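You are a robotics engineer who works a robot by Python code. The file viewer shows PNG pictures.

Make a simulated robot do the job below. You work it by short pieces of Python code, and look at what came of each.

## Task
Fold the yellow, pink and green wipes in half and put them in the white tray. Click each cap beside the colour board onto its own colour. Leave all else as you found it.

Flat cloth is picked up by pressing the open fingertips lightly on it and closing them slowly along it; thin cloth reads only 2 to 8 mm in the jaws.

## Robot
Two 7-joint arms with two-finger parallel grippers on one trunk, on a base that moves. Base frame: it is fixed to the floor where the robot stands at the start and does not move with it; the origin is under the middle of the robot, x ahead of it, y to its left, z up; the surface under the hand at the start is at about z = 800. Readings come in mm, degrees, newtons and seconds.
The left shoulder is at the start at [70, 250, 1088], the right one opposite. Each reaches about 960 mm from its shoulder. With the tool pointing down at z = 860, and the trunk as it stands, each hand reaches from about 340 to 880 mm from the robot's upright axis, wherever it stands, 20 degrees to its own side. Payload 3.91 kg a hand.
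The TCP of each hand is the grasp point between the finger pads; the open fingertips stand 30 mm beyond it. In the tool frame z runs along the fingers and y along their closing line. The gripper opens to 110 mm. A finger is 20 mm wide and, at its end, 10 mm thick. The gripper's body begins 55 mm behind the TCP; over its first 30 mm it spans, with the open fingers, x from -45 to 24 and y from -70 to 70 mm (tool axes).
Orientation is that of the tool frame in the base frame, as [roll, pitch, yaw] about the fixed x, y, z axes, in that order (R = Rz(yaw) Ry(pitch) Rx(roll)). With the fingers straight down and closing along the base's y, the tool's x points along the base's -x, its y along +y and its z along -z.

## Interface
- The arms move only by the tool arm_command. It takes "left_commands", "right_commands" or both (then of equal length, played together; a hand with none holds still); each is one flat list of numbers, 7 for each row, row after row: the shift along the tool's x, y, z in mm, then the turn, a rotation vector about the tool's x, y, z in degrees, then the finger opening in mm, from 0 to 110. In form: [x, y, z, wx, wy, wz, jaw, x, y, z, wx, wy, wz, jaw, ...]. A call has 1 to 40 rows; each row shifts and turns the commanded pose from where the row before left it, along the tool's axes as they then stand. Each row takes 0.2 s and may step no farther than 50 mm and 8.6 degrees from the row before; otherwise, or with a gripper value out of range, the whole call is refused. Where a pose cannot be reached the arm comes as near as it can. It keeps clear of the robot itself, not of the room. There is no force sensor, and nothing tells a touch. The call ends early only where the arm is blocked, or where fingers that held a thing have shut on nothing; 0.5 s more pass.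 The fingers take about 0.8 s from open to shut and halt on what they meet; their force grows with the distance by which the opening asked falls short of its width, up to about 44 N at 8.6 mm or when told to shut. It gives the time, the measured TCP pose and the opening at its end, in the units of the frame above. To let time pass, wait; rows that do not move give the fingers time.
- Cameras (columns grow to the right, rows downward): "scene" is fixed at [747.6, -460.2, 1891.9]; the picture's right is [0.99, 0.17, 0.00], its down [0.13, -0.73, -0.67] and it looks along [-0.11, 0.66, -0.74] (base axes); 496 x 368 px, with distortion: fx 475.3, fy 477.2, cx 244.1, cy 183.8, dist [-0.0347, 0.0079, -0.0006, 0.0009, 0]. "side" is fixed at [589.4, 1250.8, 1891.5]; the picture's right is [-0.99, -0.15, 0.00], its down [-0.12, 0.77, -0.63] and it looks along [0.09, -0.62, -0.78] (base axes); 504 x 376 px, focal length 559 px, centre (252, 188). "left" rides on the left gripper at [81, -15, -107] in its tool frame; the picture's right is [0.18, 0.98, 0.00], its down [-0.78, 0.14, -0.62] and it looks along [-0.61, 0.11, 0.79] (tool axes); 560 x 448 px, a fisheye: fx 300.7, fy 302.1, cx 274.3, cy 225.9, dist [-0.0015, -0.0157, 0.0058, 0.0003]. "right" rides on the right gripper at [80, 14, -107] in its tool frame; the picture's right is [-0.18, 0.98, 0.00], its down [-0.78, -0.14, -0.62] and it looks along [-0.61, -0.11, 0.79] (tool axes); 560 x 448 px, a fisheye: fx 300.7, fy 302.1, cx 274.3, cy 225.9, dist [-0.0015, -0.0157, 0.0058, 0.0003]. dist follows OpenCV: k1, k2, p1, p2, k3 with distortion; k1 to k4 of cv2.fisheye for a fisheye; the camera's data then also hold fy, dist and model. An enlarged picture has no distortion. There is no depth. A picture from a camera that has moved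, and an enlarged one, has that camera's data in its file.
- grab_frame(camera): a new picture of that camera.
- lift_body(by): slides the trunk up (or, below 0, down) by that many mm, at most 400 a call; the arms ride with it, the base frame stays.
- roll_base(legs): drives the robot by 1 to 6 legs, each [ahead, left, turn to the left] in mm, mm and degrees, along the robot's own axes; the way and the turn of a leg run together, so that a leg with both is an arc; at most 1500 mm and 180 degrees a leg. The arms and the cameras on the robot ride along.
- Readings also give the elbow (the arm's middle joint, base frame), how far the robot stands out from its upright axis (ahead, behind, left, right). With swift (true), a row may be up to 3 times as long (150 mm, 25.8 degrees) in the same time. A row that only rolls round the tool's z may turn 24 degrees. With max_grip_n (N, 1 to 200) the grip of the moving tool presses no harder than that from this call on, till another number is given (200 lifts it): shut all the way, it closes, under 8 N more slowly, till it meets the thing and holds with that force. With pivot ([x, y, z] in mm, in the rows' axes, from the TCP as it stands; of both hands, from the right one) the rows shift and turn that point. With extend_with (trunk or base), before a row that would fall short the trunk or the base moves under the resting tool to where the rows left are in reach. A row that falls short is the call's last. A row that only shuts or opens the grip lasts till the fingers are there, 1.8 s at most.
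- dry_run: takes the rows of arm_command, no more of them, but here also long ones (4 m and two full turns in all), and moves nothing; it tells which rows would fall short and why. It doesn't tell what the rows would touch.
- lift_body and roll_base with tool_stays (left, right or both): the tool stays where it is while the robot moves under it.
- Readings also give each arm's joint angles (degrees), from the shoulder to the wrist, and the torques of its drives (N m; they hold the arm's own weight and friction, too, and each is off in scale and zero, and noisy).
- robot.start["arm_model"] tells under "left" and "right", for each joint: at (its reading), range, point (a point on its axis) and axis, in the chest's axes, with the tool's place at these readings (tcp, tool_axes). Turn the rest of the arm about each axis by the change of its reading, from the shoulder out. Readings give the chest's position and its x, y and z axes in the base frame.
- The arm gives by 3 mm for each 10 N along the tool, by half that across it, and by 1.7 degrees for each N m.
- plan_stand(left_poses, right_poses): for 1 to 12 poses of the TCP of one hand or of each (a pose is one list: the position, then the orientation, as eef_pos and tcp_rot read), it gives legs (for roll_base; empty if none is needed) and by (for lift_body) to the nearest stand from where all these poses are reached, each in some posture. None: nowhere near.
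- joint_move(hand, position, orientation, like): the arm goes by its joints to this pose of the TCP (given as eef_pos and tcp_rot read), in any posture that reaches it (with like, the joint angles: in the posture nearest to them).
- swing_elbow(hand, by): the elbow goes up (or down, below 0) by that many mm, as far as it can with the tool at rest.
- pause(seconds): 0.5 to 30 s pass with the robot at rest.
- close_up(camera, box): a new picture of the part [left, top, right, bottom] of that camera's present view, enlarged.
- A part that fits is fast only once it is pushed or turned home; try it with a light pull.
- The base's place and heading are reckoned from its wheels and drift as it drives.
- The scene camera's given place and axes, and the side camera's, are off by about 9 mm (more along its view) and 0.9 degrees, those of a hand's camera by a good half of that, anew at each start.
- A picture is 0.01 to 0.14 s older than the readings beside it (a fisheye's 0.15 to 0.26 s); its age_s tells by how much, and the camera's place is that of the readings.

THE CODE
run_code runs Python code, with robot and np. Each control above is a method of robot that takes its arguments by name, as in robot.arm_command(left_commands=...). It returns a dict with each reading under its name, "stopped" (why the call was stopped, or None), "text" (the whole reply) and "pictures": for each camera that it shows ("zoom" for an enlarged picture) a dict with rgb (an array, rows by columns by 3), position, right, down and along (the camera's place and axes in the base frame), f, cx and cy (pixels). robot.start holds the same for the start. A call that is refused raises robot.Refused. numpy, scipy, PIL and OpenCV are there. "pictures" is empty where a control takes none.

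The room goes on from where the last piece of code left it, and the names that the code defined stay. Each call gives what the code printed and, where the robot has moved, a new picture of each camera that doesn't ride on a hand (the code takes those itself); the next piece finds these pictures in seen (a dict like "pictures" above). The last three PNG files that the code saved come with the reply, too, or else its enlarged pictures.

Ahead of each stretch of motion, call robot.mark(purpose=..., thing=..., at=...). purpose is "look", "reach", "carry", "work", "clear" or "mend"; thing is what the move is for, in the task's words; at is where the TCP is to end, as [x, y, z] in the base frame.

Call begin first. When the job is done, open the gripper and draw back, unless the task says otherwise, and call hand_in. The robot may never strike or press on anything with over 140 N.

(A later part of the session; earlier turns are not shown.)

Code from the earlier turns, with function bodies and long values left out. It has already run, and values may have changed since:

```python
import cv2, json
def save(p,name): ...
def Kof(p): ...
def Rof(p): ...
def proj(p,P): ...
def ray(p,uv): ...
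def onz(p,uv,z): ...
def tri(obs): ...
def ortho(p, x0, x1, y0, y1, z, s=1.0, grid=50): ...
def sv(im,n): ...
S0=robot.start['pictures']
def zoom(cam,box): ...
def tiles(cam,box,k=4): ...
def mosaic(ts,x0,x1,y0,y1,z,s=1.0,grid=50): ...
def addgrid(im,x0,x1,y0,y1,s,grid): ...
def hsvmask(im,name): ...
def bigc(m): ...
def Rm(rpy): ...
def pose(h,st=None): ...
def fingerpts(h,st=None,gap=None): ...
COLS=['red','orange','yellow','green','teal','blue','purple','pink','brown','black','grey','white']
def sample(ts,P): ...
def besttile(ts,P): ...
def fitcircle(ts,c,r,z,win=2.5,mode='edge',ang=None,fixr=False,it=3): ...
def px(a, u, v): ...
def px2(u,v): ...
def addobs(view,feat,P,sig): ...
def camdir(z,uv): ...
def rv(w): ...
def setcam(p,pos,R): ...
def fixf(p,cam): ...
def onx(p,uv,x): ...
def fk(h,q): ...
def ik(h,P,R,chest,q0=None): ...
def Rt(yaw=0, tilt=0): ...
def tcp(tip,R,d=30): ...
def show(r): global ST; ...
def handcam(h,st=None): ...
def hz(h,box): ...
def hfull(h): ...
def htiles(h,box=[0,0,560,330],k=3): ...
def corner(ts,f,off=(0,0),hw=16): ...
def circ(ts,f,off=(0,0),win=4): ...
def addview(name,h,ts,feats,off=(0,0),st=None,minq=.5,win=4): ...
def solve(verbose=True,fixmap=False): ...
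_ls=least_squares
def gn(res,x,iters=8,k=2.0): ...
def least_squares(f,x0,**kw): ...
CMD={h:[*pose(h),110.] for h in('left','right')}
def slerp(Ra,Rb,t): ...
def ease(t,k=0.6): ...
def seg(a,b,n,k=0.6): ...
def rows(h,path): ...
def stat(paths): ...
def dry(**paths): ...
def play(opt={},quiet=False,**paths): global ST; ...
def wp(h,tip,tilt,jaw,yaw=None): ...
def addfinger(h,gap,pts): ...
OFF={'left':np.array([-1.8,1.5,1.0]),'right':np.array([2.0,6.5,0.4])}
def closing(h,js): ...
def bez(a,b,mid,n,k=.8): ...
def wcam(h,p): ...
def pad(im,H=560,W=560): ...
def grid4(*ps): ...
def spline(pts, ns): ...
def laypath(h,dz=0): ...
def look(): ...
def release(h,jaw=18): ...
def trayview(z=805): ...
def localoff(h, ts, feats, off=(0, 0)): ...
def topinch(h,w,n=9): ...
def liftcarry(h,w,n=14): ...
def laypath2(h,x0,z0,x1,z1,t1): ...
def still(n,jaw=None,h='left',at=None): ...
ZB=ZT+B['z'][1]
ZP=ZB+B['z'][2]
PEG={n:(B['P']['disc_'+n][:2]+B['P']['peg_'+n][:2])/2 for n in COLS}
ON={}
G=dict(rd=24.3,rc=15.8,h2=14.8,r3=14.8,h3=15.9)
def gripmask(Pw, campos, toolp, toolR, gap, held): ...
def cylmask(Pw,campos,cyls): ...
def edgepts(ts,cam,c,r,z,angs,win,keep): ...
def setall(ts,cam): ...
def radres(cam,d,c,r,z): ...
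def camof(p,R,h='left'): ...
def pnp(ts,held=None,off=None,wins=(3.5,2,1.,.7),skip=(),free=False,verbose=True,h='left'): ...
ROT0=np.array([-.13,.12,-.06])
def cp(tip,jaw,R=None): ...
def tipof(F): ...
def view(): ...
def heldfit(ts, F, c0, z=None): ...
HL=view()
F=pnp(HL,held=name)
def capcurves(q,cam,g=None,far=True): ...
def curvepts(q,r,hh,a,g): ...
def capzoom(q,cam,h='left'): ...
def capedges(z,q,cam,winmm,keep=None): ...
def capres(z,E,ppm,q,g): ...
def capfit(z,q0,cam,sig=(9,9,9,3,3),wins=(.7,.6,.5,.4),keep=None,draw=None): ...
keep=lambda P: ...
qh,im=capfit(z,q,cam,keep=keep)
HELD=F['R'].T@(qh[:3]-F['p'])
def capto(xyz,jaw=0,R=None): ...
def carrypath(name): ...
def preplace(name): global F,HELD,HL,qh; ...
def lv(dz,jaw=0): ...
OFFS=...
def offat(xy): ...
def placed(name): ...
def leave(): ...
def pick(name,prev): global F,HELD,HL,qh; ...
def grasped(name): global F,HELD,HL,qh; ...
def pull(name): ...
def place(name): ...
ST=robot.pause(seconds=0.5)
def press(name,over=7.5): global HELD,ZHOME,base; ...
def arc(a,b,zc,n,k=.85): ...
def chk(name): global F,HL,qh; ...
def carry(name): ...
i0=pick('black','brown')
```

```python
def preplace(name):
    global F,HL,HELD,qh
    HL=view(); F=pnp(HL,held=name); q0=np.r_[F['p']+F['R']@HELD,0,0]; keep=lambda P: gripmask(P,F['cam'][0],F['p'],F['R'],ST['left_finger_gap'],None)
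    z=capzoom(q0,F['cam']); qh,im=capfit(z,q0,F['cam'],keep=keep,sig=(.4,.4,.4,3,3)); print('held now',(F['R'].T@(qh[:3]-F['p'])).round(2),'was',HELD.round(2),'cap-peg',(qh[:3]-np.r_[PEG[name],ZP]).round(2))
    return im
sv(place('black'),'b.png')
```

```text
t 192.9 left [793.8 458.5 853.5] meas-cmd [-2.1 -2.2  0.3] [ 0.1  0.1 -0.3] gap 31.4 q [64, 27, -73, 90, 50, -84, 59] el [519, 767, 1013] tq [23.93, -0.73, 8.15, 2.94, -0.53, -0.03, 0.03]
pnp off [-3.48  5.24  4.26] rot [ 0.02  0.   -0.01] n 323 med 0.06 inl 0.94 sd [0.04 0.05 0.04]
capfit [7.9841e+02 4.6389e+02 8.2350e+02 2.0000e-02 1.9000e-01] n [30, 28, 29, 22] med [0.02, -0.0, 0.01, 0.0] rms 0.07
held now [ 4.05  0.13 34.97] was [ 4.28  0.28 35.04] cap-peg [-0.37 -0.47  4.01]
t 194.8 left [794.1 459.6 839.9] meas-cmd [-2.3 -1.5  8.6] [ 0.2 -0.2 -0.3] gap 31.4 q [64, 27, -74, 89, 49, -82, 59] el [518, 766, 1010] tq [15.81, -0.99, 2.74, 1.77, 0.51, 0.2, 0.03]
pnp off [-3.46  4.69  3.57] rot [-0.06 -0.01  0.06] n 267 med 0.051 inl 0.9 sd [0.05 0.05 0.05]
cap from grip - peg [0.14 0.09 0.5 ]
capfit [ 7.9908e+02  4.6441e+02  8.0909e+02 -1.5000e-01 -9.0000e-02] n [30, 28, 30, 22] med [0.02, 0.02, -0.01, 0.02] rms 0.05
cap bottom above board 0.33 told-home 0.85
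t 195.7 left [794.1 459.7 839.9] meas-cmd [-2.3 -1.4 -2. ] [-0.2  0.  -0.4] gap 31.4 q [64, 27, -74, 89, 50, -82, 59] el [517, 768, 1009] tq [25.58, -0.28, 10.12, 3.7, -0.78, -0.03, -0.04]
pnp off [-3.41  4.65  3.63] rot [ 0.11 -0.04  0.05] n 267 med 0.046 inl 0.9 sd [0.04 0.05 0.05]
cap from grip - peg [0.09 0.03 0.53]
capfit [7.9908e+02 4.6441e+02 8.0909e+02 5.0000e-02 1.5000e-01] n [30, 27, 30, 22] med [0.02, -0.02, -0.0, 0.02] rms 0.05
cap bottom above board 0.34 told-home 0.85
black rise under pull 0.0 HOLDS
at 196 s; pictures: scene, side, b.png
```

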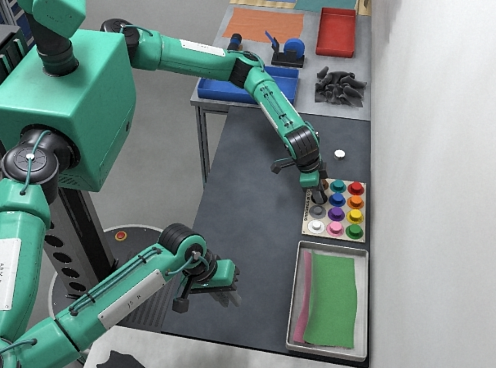

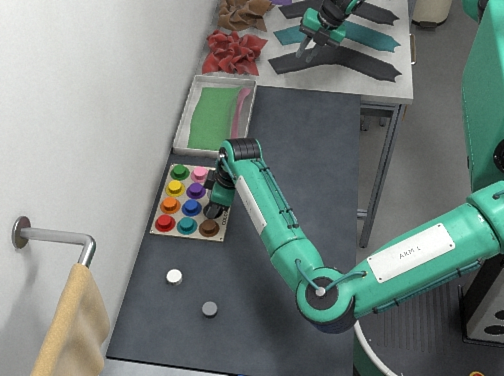

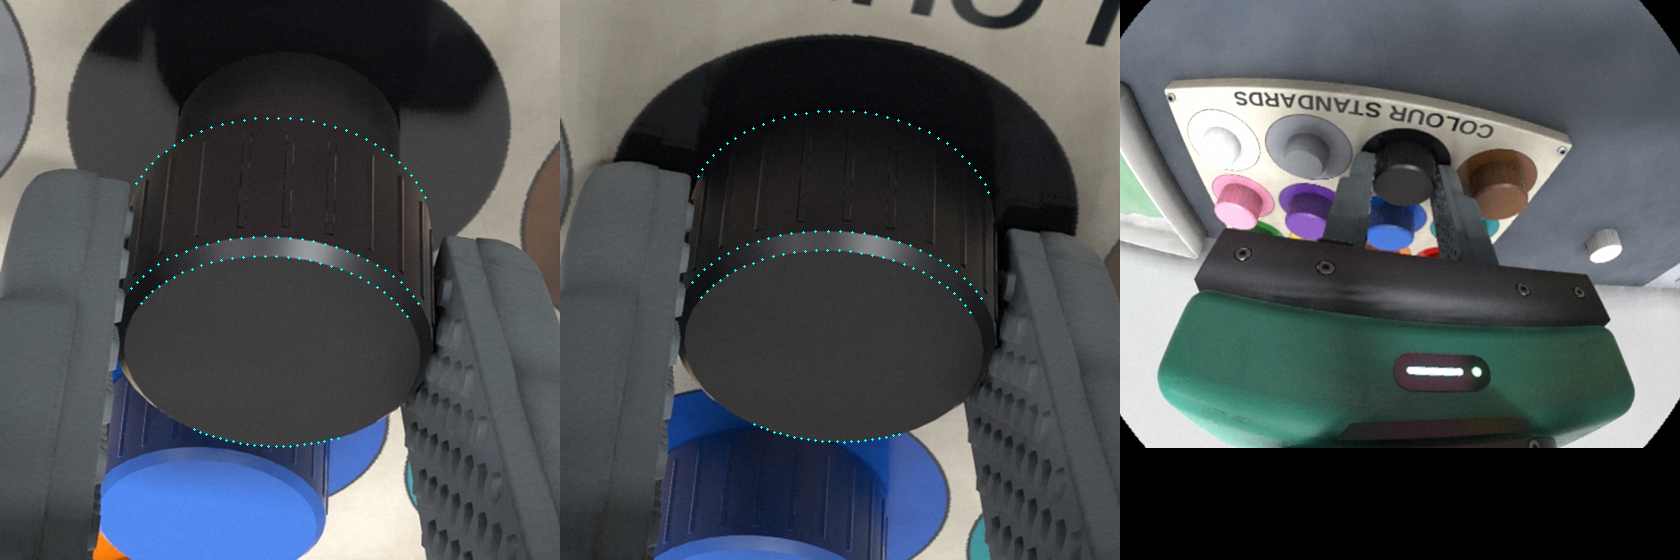

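```python
i0=pick('grey','black')
sv(np.hstack([pad(hfull('left')['rgb']),i0]),'a.png')
```

```text
t 201.1 left [752.  718.7 831.4] meas-cmd [-1.2 -0.6  1.1] [-0.1  0.2 -0.2] gap 31.4 q [57, 58, -68, 98, 59, -70, 41] el [384, 933, 1047] tq [18.45, 5.9, 8.63, 2.68, -0.33, 0.01, -0.07]
pnp off [-3.37  3.09  2.65] rot [-0.15  0.11 -0.06] n 53 med 0.045 inl 1.0 sd [0.29 0.28 0.27]
tip [ 2.14 -0.11  6.55]
cap at [758.29 722.22] n 42 34 res 0.06 0.18 inl 0.97
capfit [ 7.5757e+02  7.2209e+02  8.0051e+02 -1.4000e-01  2.6000e-01] n [30, 28, 28, 22] med [0.02, 0.02, -0.03, 0.02] rms 0.04
HELD [ 3.07  0.21 34.47] z over table 1.31
at 201 s; pictures: scene, side, a.png
```

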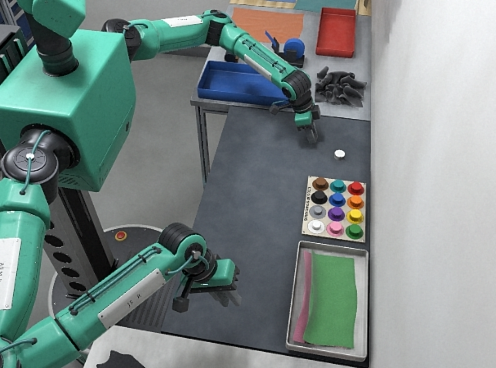

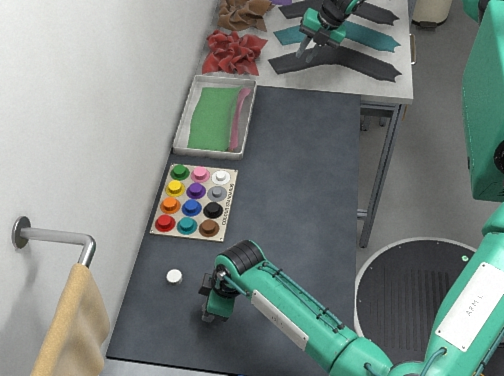

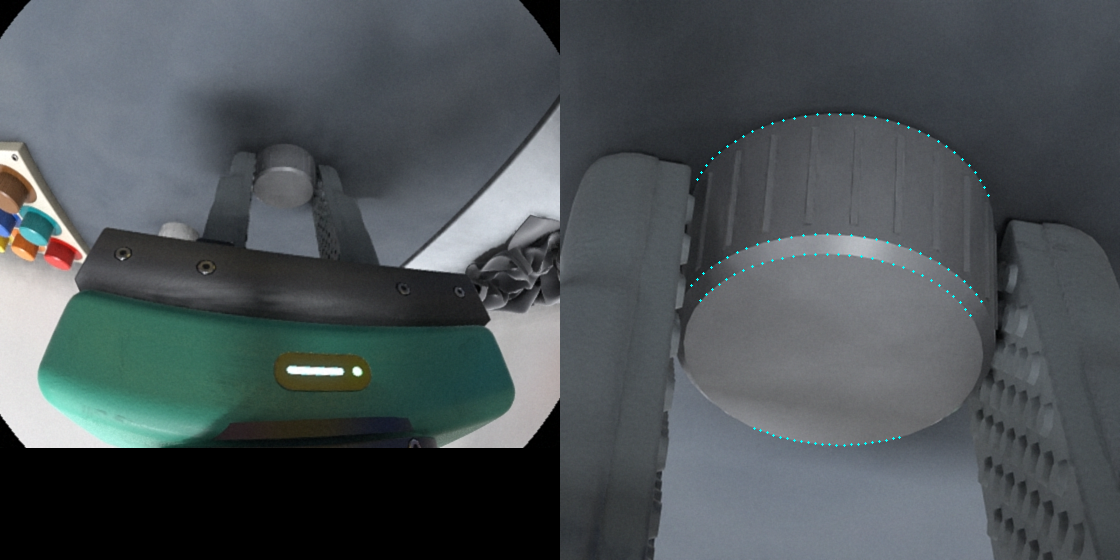

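```python
def carry(name):
    OFF['left']=offat(PEG[name]); pl_=carrypath(name)
    d=robot.dry_run(left_commands=rows('left',pl_)); assert 'every row' in d['text'],d['text']
    robot.mark(purpose='carry',thing=name+' cap',at=pl_[-1][0].round().tolist())
    r=play(left=pl_); assert not r['stopped'] and r['left_finger_gap']>29
    im=preplace(name); assert F['inl']>.65 and np.abs(F['off']-OFF['left']).max()<1.8; OFFS.append((PEG[name].copy(),F['off'].copy())); return im
sv(place('grey'),'b.png')
```

```text
t 204.8 left [793.1 405.4 852.5] meas-cmd [-1.9 -1.9  0.5] [-0.1  0.  -0.1] gap 31.4 q [65, 21, -74, 87, 49, -85, 62] el [536, 726, 1011] tq [23.74, -1.19, 8.2, 3.24, -0.45, -0.18, -0.07]
pnp off [-2.78  5.23  3.6 ] rot [-0.01 -0.15  0.05] n 277 med 0.054 inl 0.79 sd [0.06 0.05 0.07]
capfit [ 7.9935e+02  4.1068e+02  8.2281e+02  2.0000e-02 -1.9000e-01] n [28, 28, 29, 22] med [0.02, 0.02, 0.01, 0.02] rms 0.05
held now [ 2.99  0.12 34.36] was [ 3.07  0.21 34.47] cap-peg [ 0.34 -0.85  3.32]
t 206.7 left [793.2 406.5 838.9] meas-cmd [-1.6 -1.5  8.2] [-0.1 -0.4 -0.1] gap 31.4 q [64, 21, -74, 86, 48, -84, 62] el [533, 725, 1004] tq [16.04, -2.28, 2.53, 1.66, 0.75, -0.24, 0.02]
pnp off [-3.43  5.04  3.75] rot [-0.11 -0.07 -0.02] n 228 med 0.062 inl 0.84 sd [0.08 0.05 0.08]
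cap from grip - peg [-0.03  0.    0.65]
capfit [ 7.9931e+02  4.1154e+02  8.0911e+02 -2.3000e-01 -5.6000e-01] n [27, 28, 30, 22] med [0.29, -0.03, -0.03, 0.02] rms 0.12
cap bottom above board 0.36 told-home 0.16
t 207.6 left [793.4 406.5 839. ] meas-cmd [-1.4 -1.5 -1.9] [-0.1  0.1 -0.1] gap 31.4 q [64, 21, -74, 86, 48, -84, 62] el [533, 725, 1004] tq [27.21, -1.6, 10.41, 4.78, -0.6, -0.19, -0.1]
pnp off [-3.61  4.97  3.99] rot [-0.1  -0.16 -0.08] n 228 med 0.062 inl 0.92 sd [0.05 0.05 0.05]
cap from grip - peg [-0.24 -0.07  0.93]
capfit [ 7.9931e+02  4.1154e+02  8.0921e+02 -8.0000e-02 -1.9000e-01] n [30, 28, 30, 22] med [0.05, -0.02, -0.02, 0.02] rms 0.06
cap bottom above board 0.45 told-home 0.26
grey rise under pull 0.1 HOLDS
at 208 s; pictures: scene, side, b.png
```

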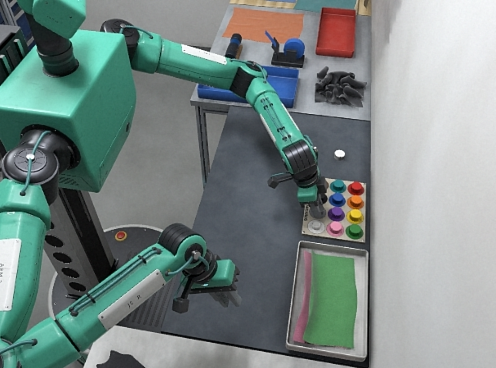

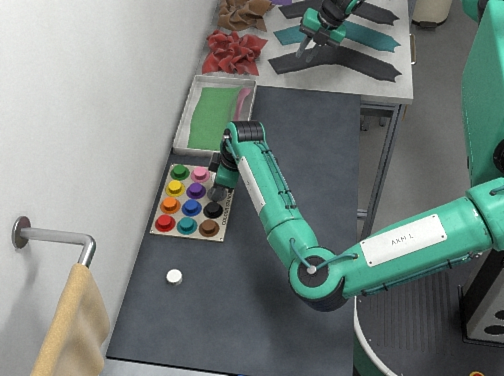

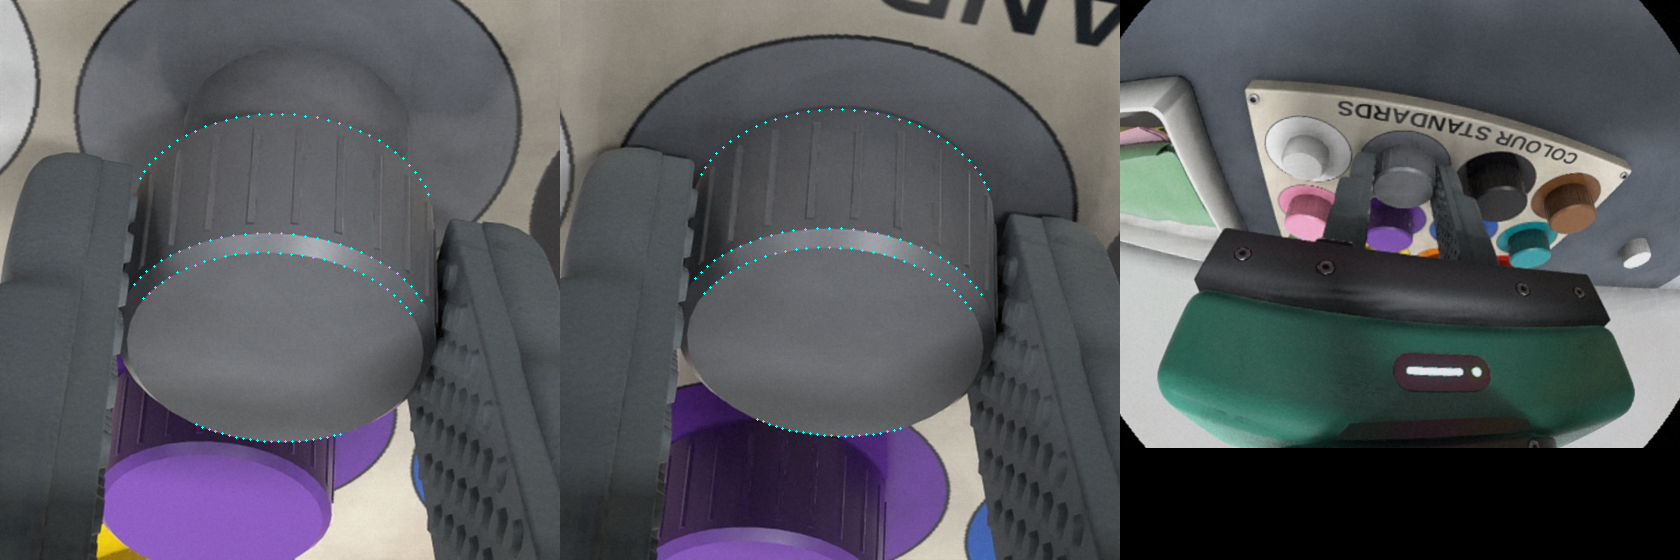

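```python
G['rdw']=G['rd']-.62
def pnp(ts,held=None,off=None,wins=(3.5,2,1.,.7),verbose=True,h='left'):
    p0,R0_=pose(h); gap=ST[h+'_finger_gap']; x=np.r_[OFF[h] if off is None else off,0,0,0.]
    tool=lambda x:(p0+x[:3],rv(x[3:6])@R0_)
    for win in wins:
        tp,tR=tool(x); cam=camof(tp,tR,h); setall(ts,cam); E=[]
        cyl={('p',n):(PEG[n],13.5,ZB,ZP+.5) for n in COLS if n not in ON}
        cyl.update({('p',n):(PEG[n],17,ZB,ZB+17.5) for n in ON})
        if held is not None:
            q=tp+tR@HELD; cyl['held']=(q[:2],17.5,q[2]-.5,q[2]+17)
        def keep(ex): return lambda P: gripmask(P,cam[0],tp,tR,gap,held)&cylmask(P,cam[0],[v for k,v in cyl.items() if k!=ex])
        for n in COLS:
            if np.linalg.norm(PEG[n]-cam[0][:2])<280:
                r=G['rdw'] if n=='white' else G['rd']
                E.append((edgepts(ts,cam,PEG[n],r,ZB,np.arange(0,360,3.),win,keep(None)),PEG[n],r,ZB,'d_'+n))
        E=[e for e in E if len(e[0])]
        def res(x):
            cam=camof(*tool(x),h)
            return np.concatenate([radres(cam,d,c,r,z)/.15 for d,c,r,z,_ in E]+[(x[3:6]-ROT0)/.15*3])
        s=_ls(res,x,loss='cauchy',f_scale=max(1,win)); x=s.x
    tp,tR=tool(x); cam=camof(tp,tR,h); setall(ts,cam)
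    e=np.abs(s.fun[:-3])*.15; sd=np.sqrt(np.diag(np.linalg.inv(s.jac.T@s.jac)))
    if verbose: print('pnp off',x[:3].round(2),'rot',x[3:].round(2),'n',len(e),'med',np.median(e).round(3),'inl',(e<.3).mean().round(2),'sd',sd[:3].round(2))
    return dict(off=x[:3].copy(),rot=x[3:].copy(),p=tp,R=tR,cam=cam,n=len(e),inl=(e<.3).mean())
i0=pick('white','grey')
sv(np.hstack([pad(hfull('left')['rgb']),i0]),'a.png')
assert abs(HELD[0]-4)<3 and abs(HELD[2]-35)<2.5
i1=carry('white'); sv(np.hstack([pad(hfull('left')['rgb']),i1]),'b.png')
```

```text
t 212.6 left [844.8 652.  830.6] meas-cmd [-0.9 -1.1  1. ] [ 0.2  0.3 -0.1] gap 31.4 q [62, 42, -69, 81, 58, -73, 38] el [467, 855, 1028] tq [24.04, 2.29, 8.29, 3.12, -0.38, -0.03, 0.0]
pnp off [-3.16  3.36  3.28] rot [-0.17  0.02 -0.04] n 384 med 0.043 inl 1.0 sd [0.07 0.06 0.1 ]
tip [ 2.35 -0.35  6.43]
cap at [850.28 655.63] n 42 34 res 0.07 0.2 inl 1.0
capfit [8.4967e+02 6.5556e+02 8.0041e+02 4.0000e-02 2.1000e-01] n [30, 28, 30, 22] med [0.02, -0.03, 0.02, -0.01] rms 0.04
HELD [ 3.71  0.21 34.22] z over table 1.2
t 216.7 left [793.9 353.3 853.7] meas-cmd [-1.7 -1.1  1.6] [ 0.2 -0.  -0.1] gap 31.4 q [66, 14, -75, 82, 48, -86, 64] el [548, 679, 1011] tq [25.16, -2.65, 7.96, 3.64, -0.37, -0.14, -0.12]
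pnp off [-3.71  4.43  2.43] rot [ 0.11 -0.2   0.07] n 456 med 0.053 inl 1.0 sd [0.06 0.03 0.09]
capfit [ 7.9879e+02  3.5799e+02  8.2277e+02  2.4000e-01 -3.5000e-01] n [30, 28, 28, 22] med [0.0, -0.02, 0.03, 0.02] rms 0.06
held now [ 3.45  0.1  34.28] was [ 3.71  0.21 34.22] cap-peg [-0.38 -0.71  3.27]
at 217 s; pictures: scene, side, a.png, b.png
```

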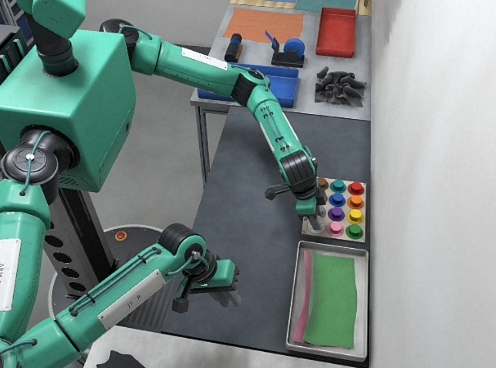

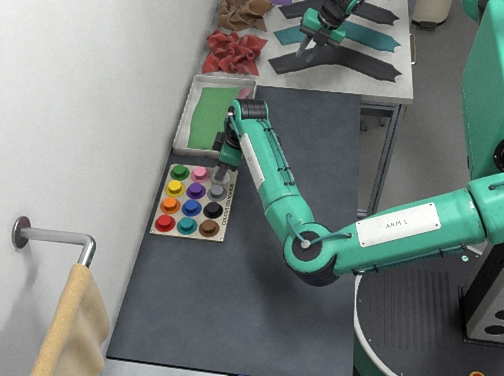

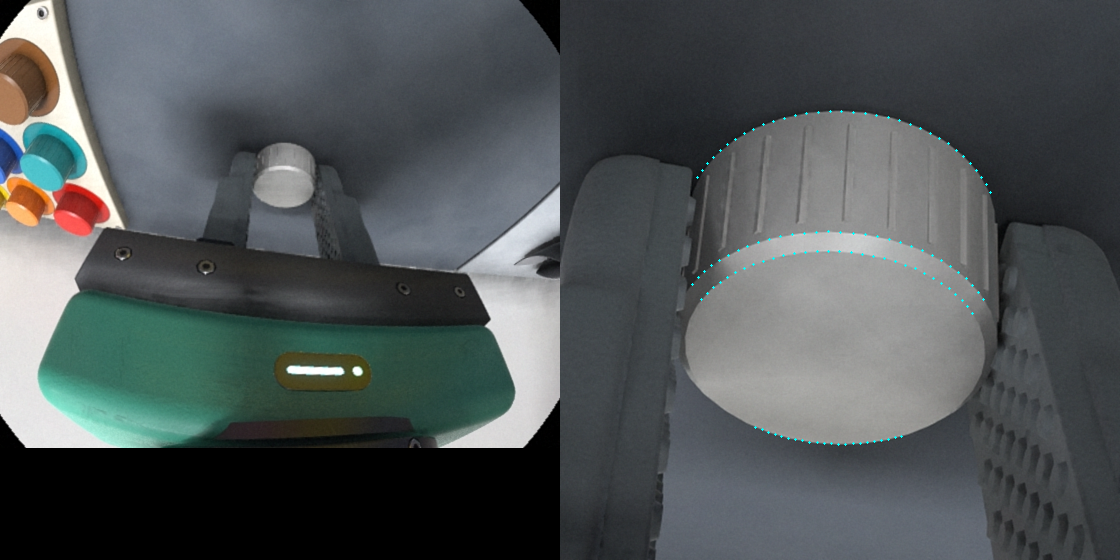

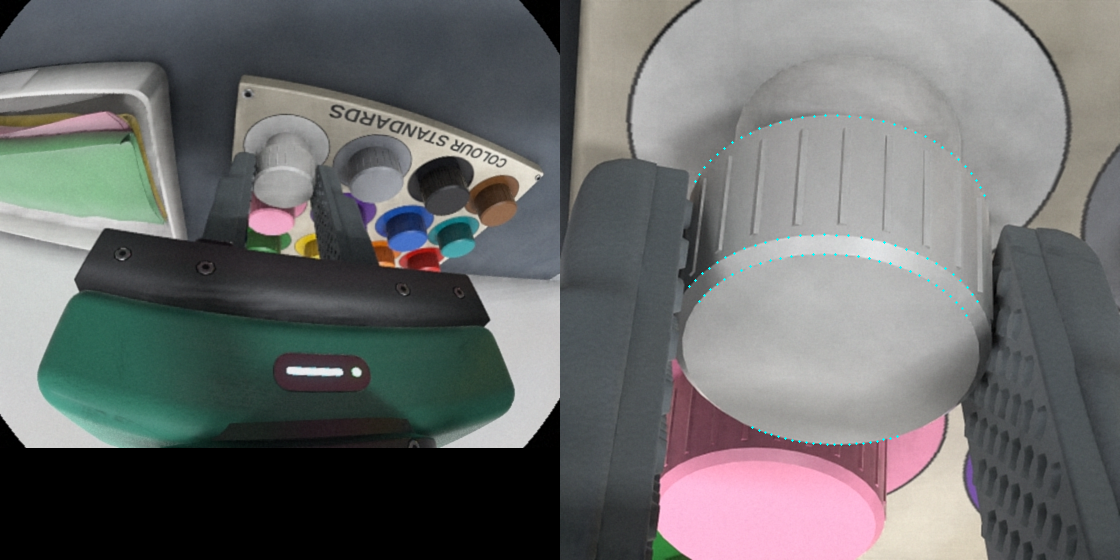

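```python
i2=press('white'); i3=pull('white'); sv(np.hstack([i2,i3]),'a.png')
```

```text
t 218.6 left [794.1 353.3 838.7] meas-cmd [-2.  -1.7  7.8] [-0.  -0.2 -0.2] gap 31.4 q [65, 14, -76, 81, 47, -84, 64] el [546, 679, 1007] tq [18.28, -0.56, 3.56, -0.03, -0.07, -0.67, -0.09]
pnp off [-3.18  5.33  3.67] rot [ 0.09 -0.18  0.11] n 391 med 0.053 inl 0.99 sd [0.08 0.03 0.09]
cap from grip - peg [0.44 0.07 0.28]
capfit [ 7.9948e+02  3.5866e+02  8.0912e+02 -1.0000e-01 -3.8000e-01] n [29, 28, 25, 22] med [0.24, 0.02, -0.03, 0.02] rms 0.12
cap bottom above board 0.36 told-home -1.29
t 219.5 left [794.3 353.3 838.7] meas-cmd [-1.8 -1.7 -2. ] [ 0.1  0.2 -0.2] gap 31.4 q [65, 14, -76, 81, 47, -84, 64] el [547, 679, 1007] tq [27.99, -0.45, 9.9, 3.21, -1.35, -0.56, -0.12]
pnp off [-3.15  5.34  3.73] rot [ 0.04 -0.21  0.07] n 390 med 0.056 inl 0.99 sd [0.08 0.03 0.09]
cap from grip - peg [0.46 0.09 0.29]
capfit [ 7.9948e+02  3.5865e+02  8.0915e+02 -1.8000e-01  1.4000e-01] n [30, 28, 28, 22] med [-0.03, 0.02, 0.02, -0.02] rms 0.06
cap bottom above board 0.39 told-home -1.29
white rise under pull 0.0 HOLDS
at 220 s; pictures: scene, side, a.png
```

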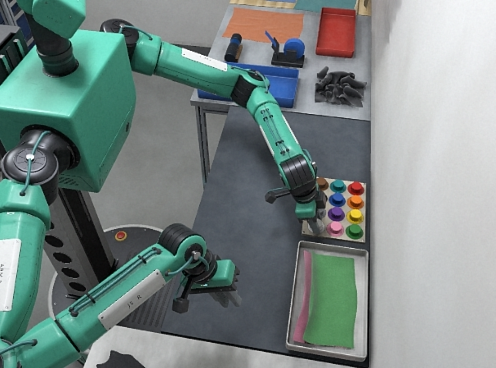

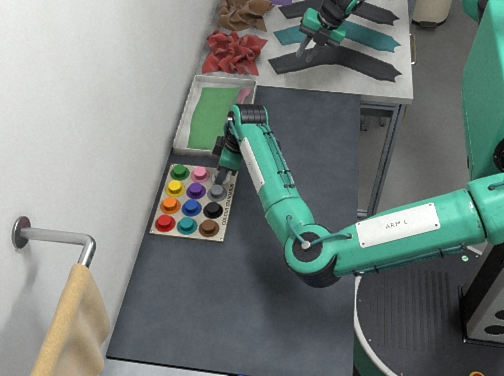

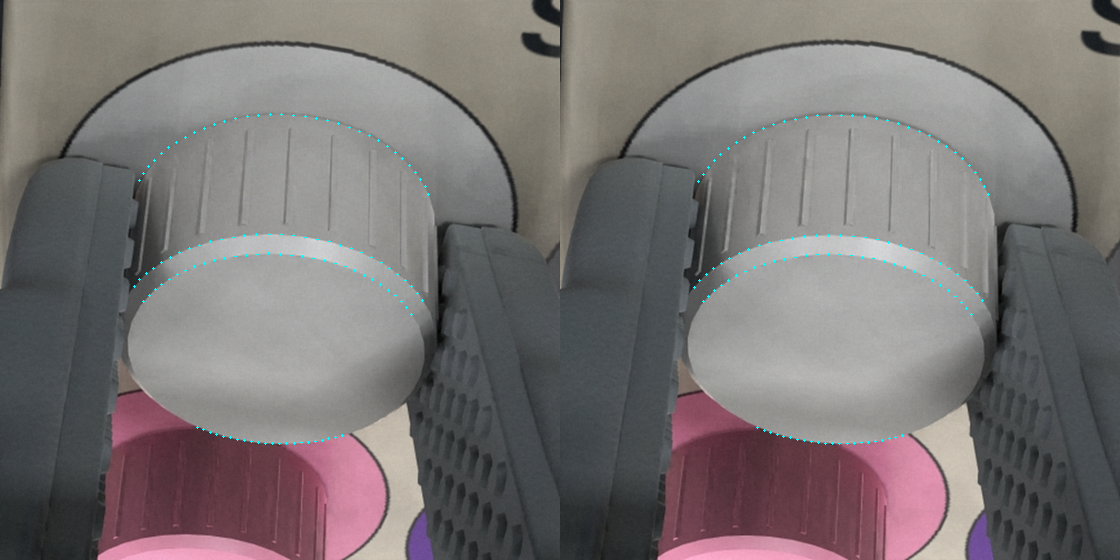

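```python
lv_=leave(); a=lv_[-1]; b=cp((715,440,945),110)
up=[a[0]+[0,0,16.],a[1],44]
pl_=lv_+[up]+bez(up,b,np.r_[up[0][:2],b[0][2]-20],8,.6); pl_+=[pl_[-1]]
c=CMD['right']; pr_=[[c[0],c[1],j] for j in np.r_[np.linspace(20,110,8),[110]*(len(pl_)-8)]]
d=dry(left=pl_,right=pr_)
if 'every row' in d['text']:
    robot.mark(purpose='clear',thing='white cap',at=b[0].round().tolist())
    r=play(left=pl_,right=pr_,opt=dict(max_grip_n=200))
    ST=robot.pause(seconds=2)
    HL=view(); F=pnp(HL); cam=F['cam']; keep=lambda P: gripmask(P,cam[0],F['p'],F['R'],110,None)
    for n in COLS:
        q0=np.r_[PEG[n]+[.3,.05],ZB+.35,0,0]; print(n,end=' '); q,im=capfit(capzoom(q0,cam),q0,cam,keep=keep,sig=(.02,.5,3,3,3)); print('   above board',round(q[2]-ZB,2))
    sv(hz('left',[130,60,430,260])['rgb'],'a.png')
    sv(trayview(812),'b.png')
    sv(np.hstack([zoom('scene',[290,165,390,250])['rgb'][:368],zoom('side',[140,155,260,248])['rgb'][:368]]),'c.png')
```

```text
left 13 rows; max step 27.5 0.0
right 13 rows; max step 0.0 0.0
every row is in reach
t 222.7 left [708.  434.7 969.4] meas-cmd [-1.3 -1.1  1.1] [-0.  -0.2 -0.2] gap 110.1 q [70, 29, -68, 109, 57, -100, 70] el [529, 776, 1049] tq [22.43, -1.48, 7.69, 1.44, -0.34, -0.18, -0.1]
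t 222.7 right [613.9  12.7 966.6] meas-cmd [-1.4 -0.8 -0.2] [ 0.2 -0.2  0.1] gap 110.1 q [71, 74, -74, 130, 64, -77, -34] el [299, -277, 1130] tq [12.02, 4.81, 7.95, -0.19, -0.33, 0.19, -0.16]
pnp off [-4.55  6.19  1.76] rot [ 0.16 -0.2  -0.09] n 606 med 0.074 inl 0.99 sd [0.1  0.15 0.1 ]
red capfit [ 9.0469e+02  5.1776e+02  8.0915e+02 -3.5000e-01  3.0000e-02] n [34, 31, 31, 22] med [0.1, -0.0, -0.0, 0.01] rms 0.09
   above board 0.4
orange capfit [ 9.0489e+02  4.6494e+02  8.0929e+02 -2.8000e-01 -1.6000e-01] n [34, 31, 31, 22] med [0.2, 0.01, 0.01, 0.03] rms 0.1
   above board 0.53
yellow capfit [ 9.0509e+02  4.1217e+02  8.0928e+02 -6.0000e-02 -1.4000e-01] n [34, 31, 31, 22] med [0.19, -0.0, 0.0, 0.04] rms 0.11
   above board 0.52
green capfit [ 9.0528e+02  3.5944e+02  8.0931e+02  2.3000e-01 -6.0000e-02] n [34, 31, 31, 22] med [0.18, -0.02, -0.02, 0.07] rms 0.12
   above board 0.56
teal capfit [ 8.5179e+02  5.1745e+02  8.0912e+02 -5.4000e-01 -2.1000e-01] n [34, 31, 31, 22] med [0.2, -0.06, 0.02, 0.05] rms 0.11
   above board 0.36
blue capfit [ 8.5201e+02  4.6472e+02  8.0910e+02 -1.2000e-01 -1.1000e-01] n [34, 31, 31, 22] med [0.2, -0.03, -0.03, 0.07] rms 0.11
   above board 0.35
purple capfit [ 8.5220e+02  4.1190e+02  8.0919e+02 -1.1000e-01 -1.2000e-01] n [34, 31, 31, 22] med [0.23, -0.04, -0.04, 0.05] rms 0.14
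   above board 0.44
pink capfit [ 8.5235e+02  3.5909e+02  8.0922e+02  1.2000e-01 -1.4000e-01] n [34, 29, 30, 22] med [0.19, 0.0, 0.0, 0.05] rms 0.12
   above board 0.46
brown capfit [ 7.9887e+02  5.1714e+02  8.0905e+02 -7.3000e-01 -1.7000e-01] n [34, 31, 31, 22] med [0.22, -0.04, -0.04, 0.06] rms 0.12
   above board 0.29
black capfit [ 7.9908e+02  4.6426e+02  8.0908e+02 -6.4000e-01 -1.5000e-01] n [34, 31, 30, 22] med [0.16, 0.01, 0.01, 0.05] rms 0.13
   above board 0.32
grey capfit [ 7.9931e+02  4.1159e+02  8.0920e+02 -2.9000e-01 -3.5000e-01] n [34, 31, 28, 22] med [0.24, -0.01, -0.01, 0.09] rms 0.15
   above board 0.45
white capfit [ 7.9947e+02  3.5886e+02  8.0919e+02  1.7000e-01 -2.4000e-01] n [33, 31, 30, 20] med [0.26, 0.01, -0.02, 0.05] rms 0.15
   above board 0.44
at 225 s; pictures: scene, side, a.png, b.png, c.png
```

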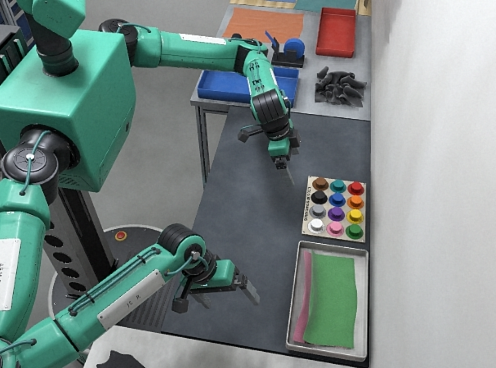

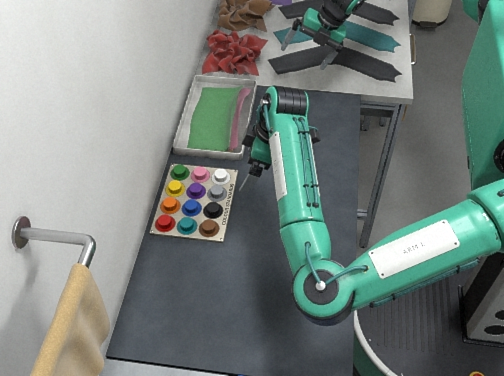

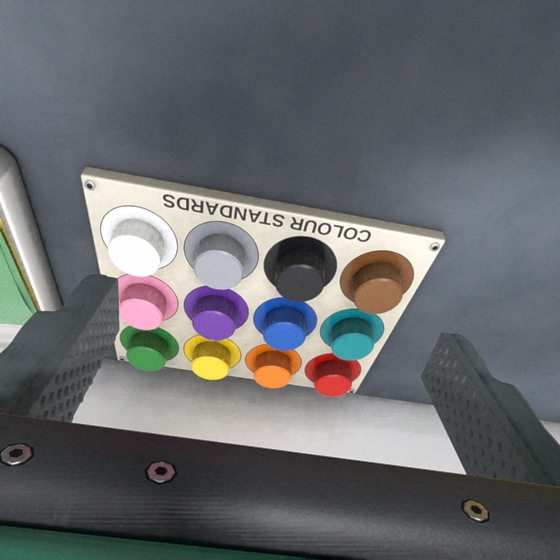

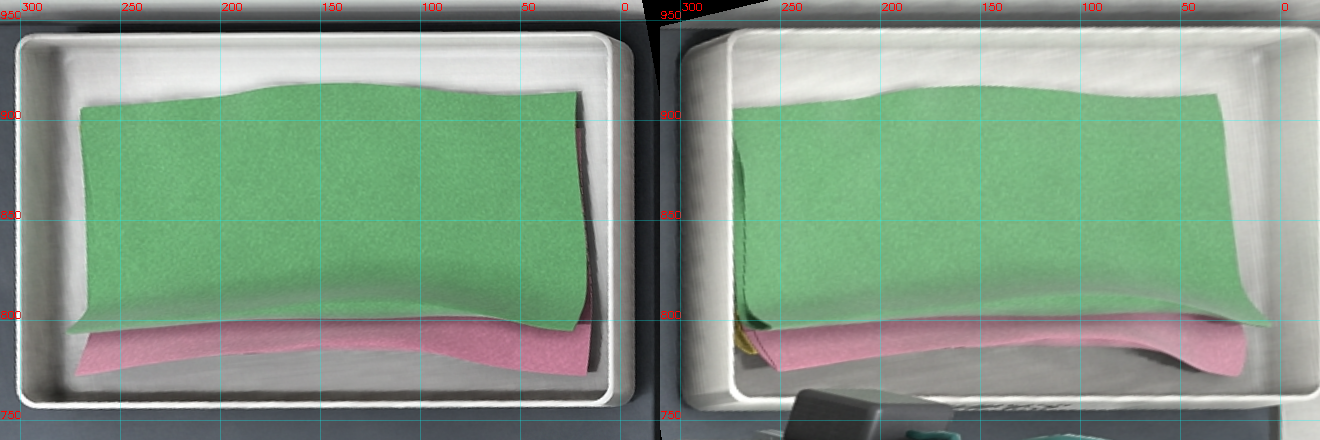

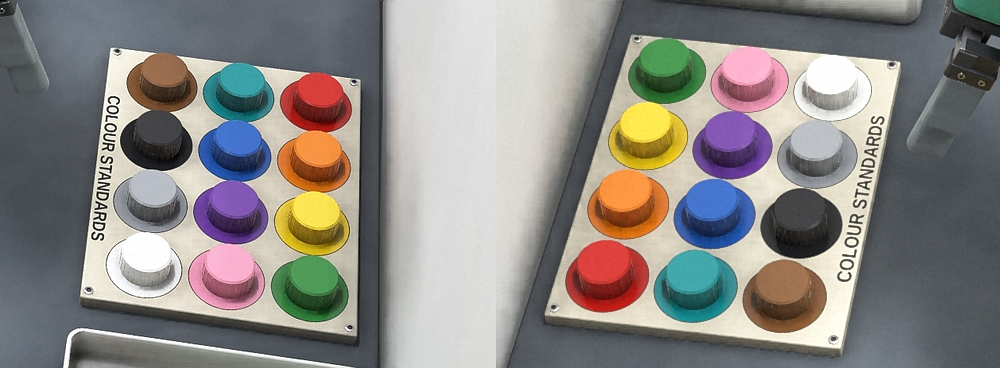

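```python
PRf=wcam('right',hfull('right')); PLf=hfull('left')
sv(np.hstack([PRf['rgb'],PLf['rgb']]),'a.png')
n1=robot.grab_frame(camera='scene')['pictures']['scene']['rgb']; n2=robot.grab_frame(camera='side')['pictures']['side']['rgb']
def df(a,b): 
    a=cv2.GaussianBlur(a.astype(np.float32),(0,0),1);b=cv2.GaussianBlur(b.astype(np.float32),(0,0),1); return np.clip(np.abs(a-b*a.mean()/b.mean())*4,0,255).astype(np.uint8)
sv(np.hstack([df(n1,S0['scene']['rgb']),df(n2,S0['side']['rgb'])[:368]]),'b.png')
u=proj(PRf,[[790,20,820],[790,270,820],[910,20,812],[910,270,812]]); print(u)
Zr=wcam('right',hz('right',[max(0,u[:,0].min()-20),max(0,u[:,1].min()-20),u[:,0].max()+20,u[:,1].max()+20]))
sv(np.hstack([pad(Zr['rgb']),pad(zoom('scene',[280,240,380,360])['rgb'])]),'c.png')
```

```text
[[188.66529968 119.68502375]
 [242.1982493  275.39238776]
 [129.93736104 125.35987575]
 [187.66426186 257.11965522]]
at 225 s; pictures: a.png, b.png, c.png
```

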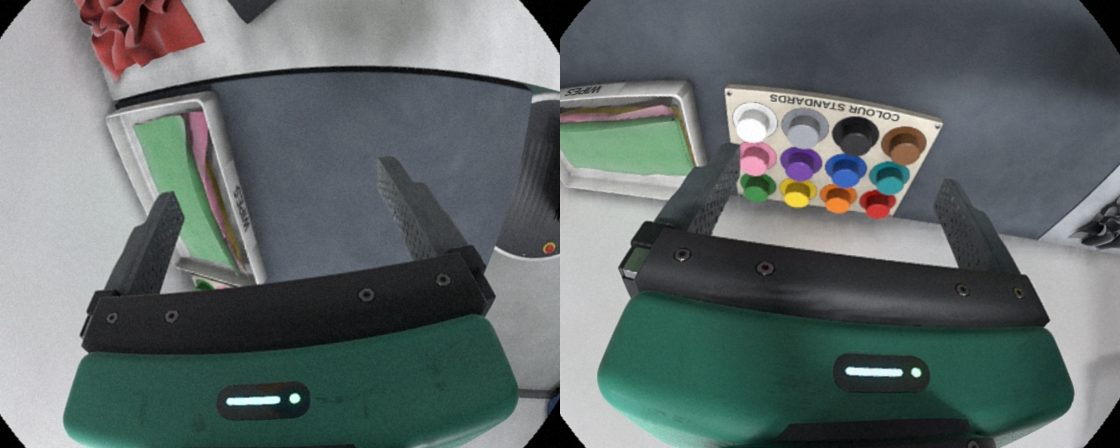

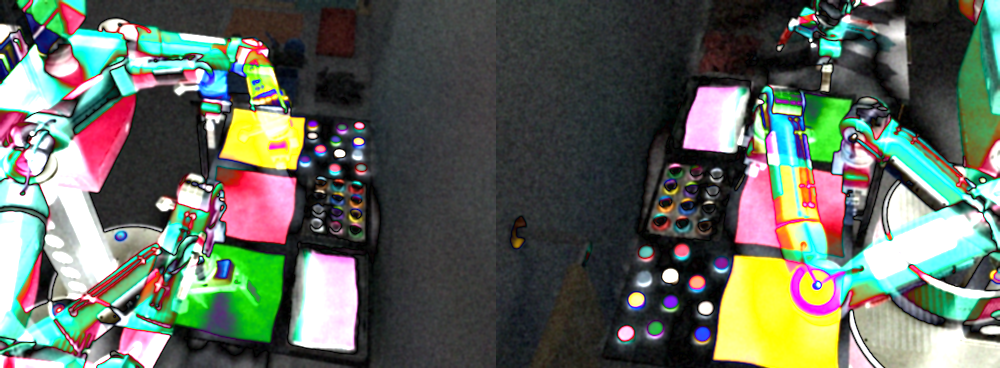

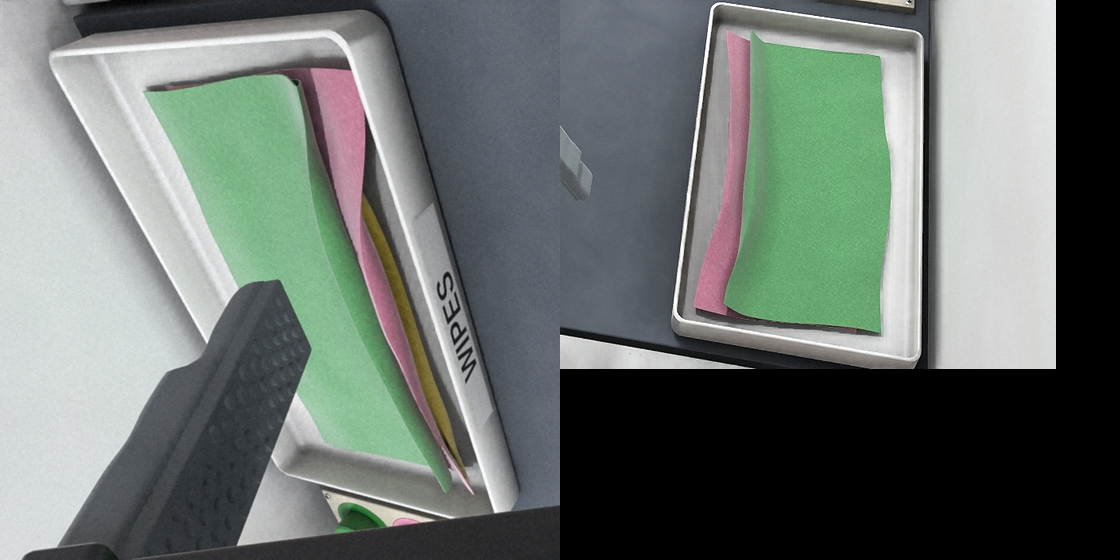

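```python
a=[fixf(t,'scene') for t in tiles('scene',[275,232,380,366],5)]
HRt=[wcam('right',t) for t in htiles('right',[100,80,290,300],4)]
sv(np.vstack([mosaic(a,740,860,-20,310,829,3.5,25),mosaic(HRt,740,860,-20,310,829,3.5,25)]),'a.png'); print(HRt[0]['position'])
```

```text
[ 559.2942129   -62.40277783 1057.43977238]
at 225 s; pictures: a.png
```

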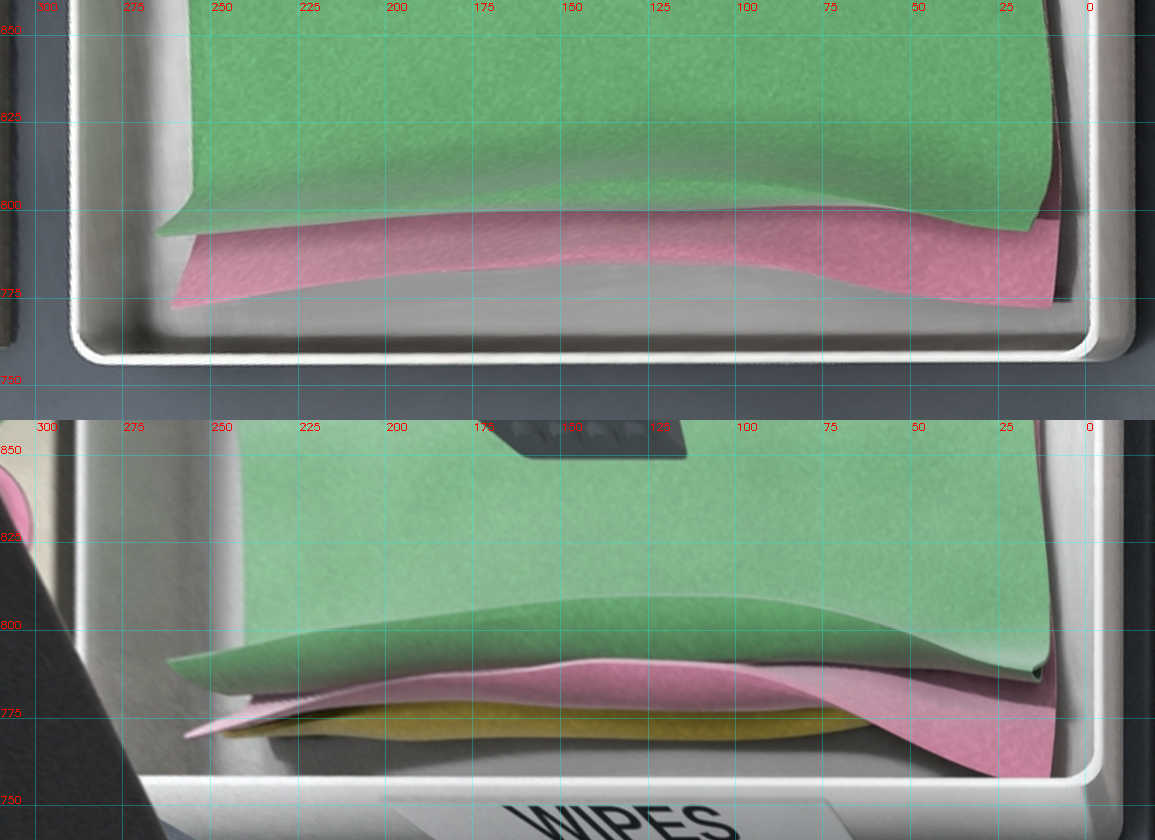

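Request:
hand_in()

```text
Handed in.
```

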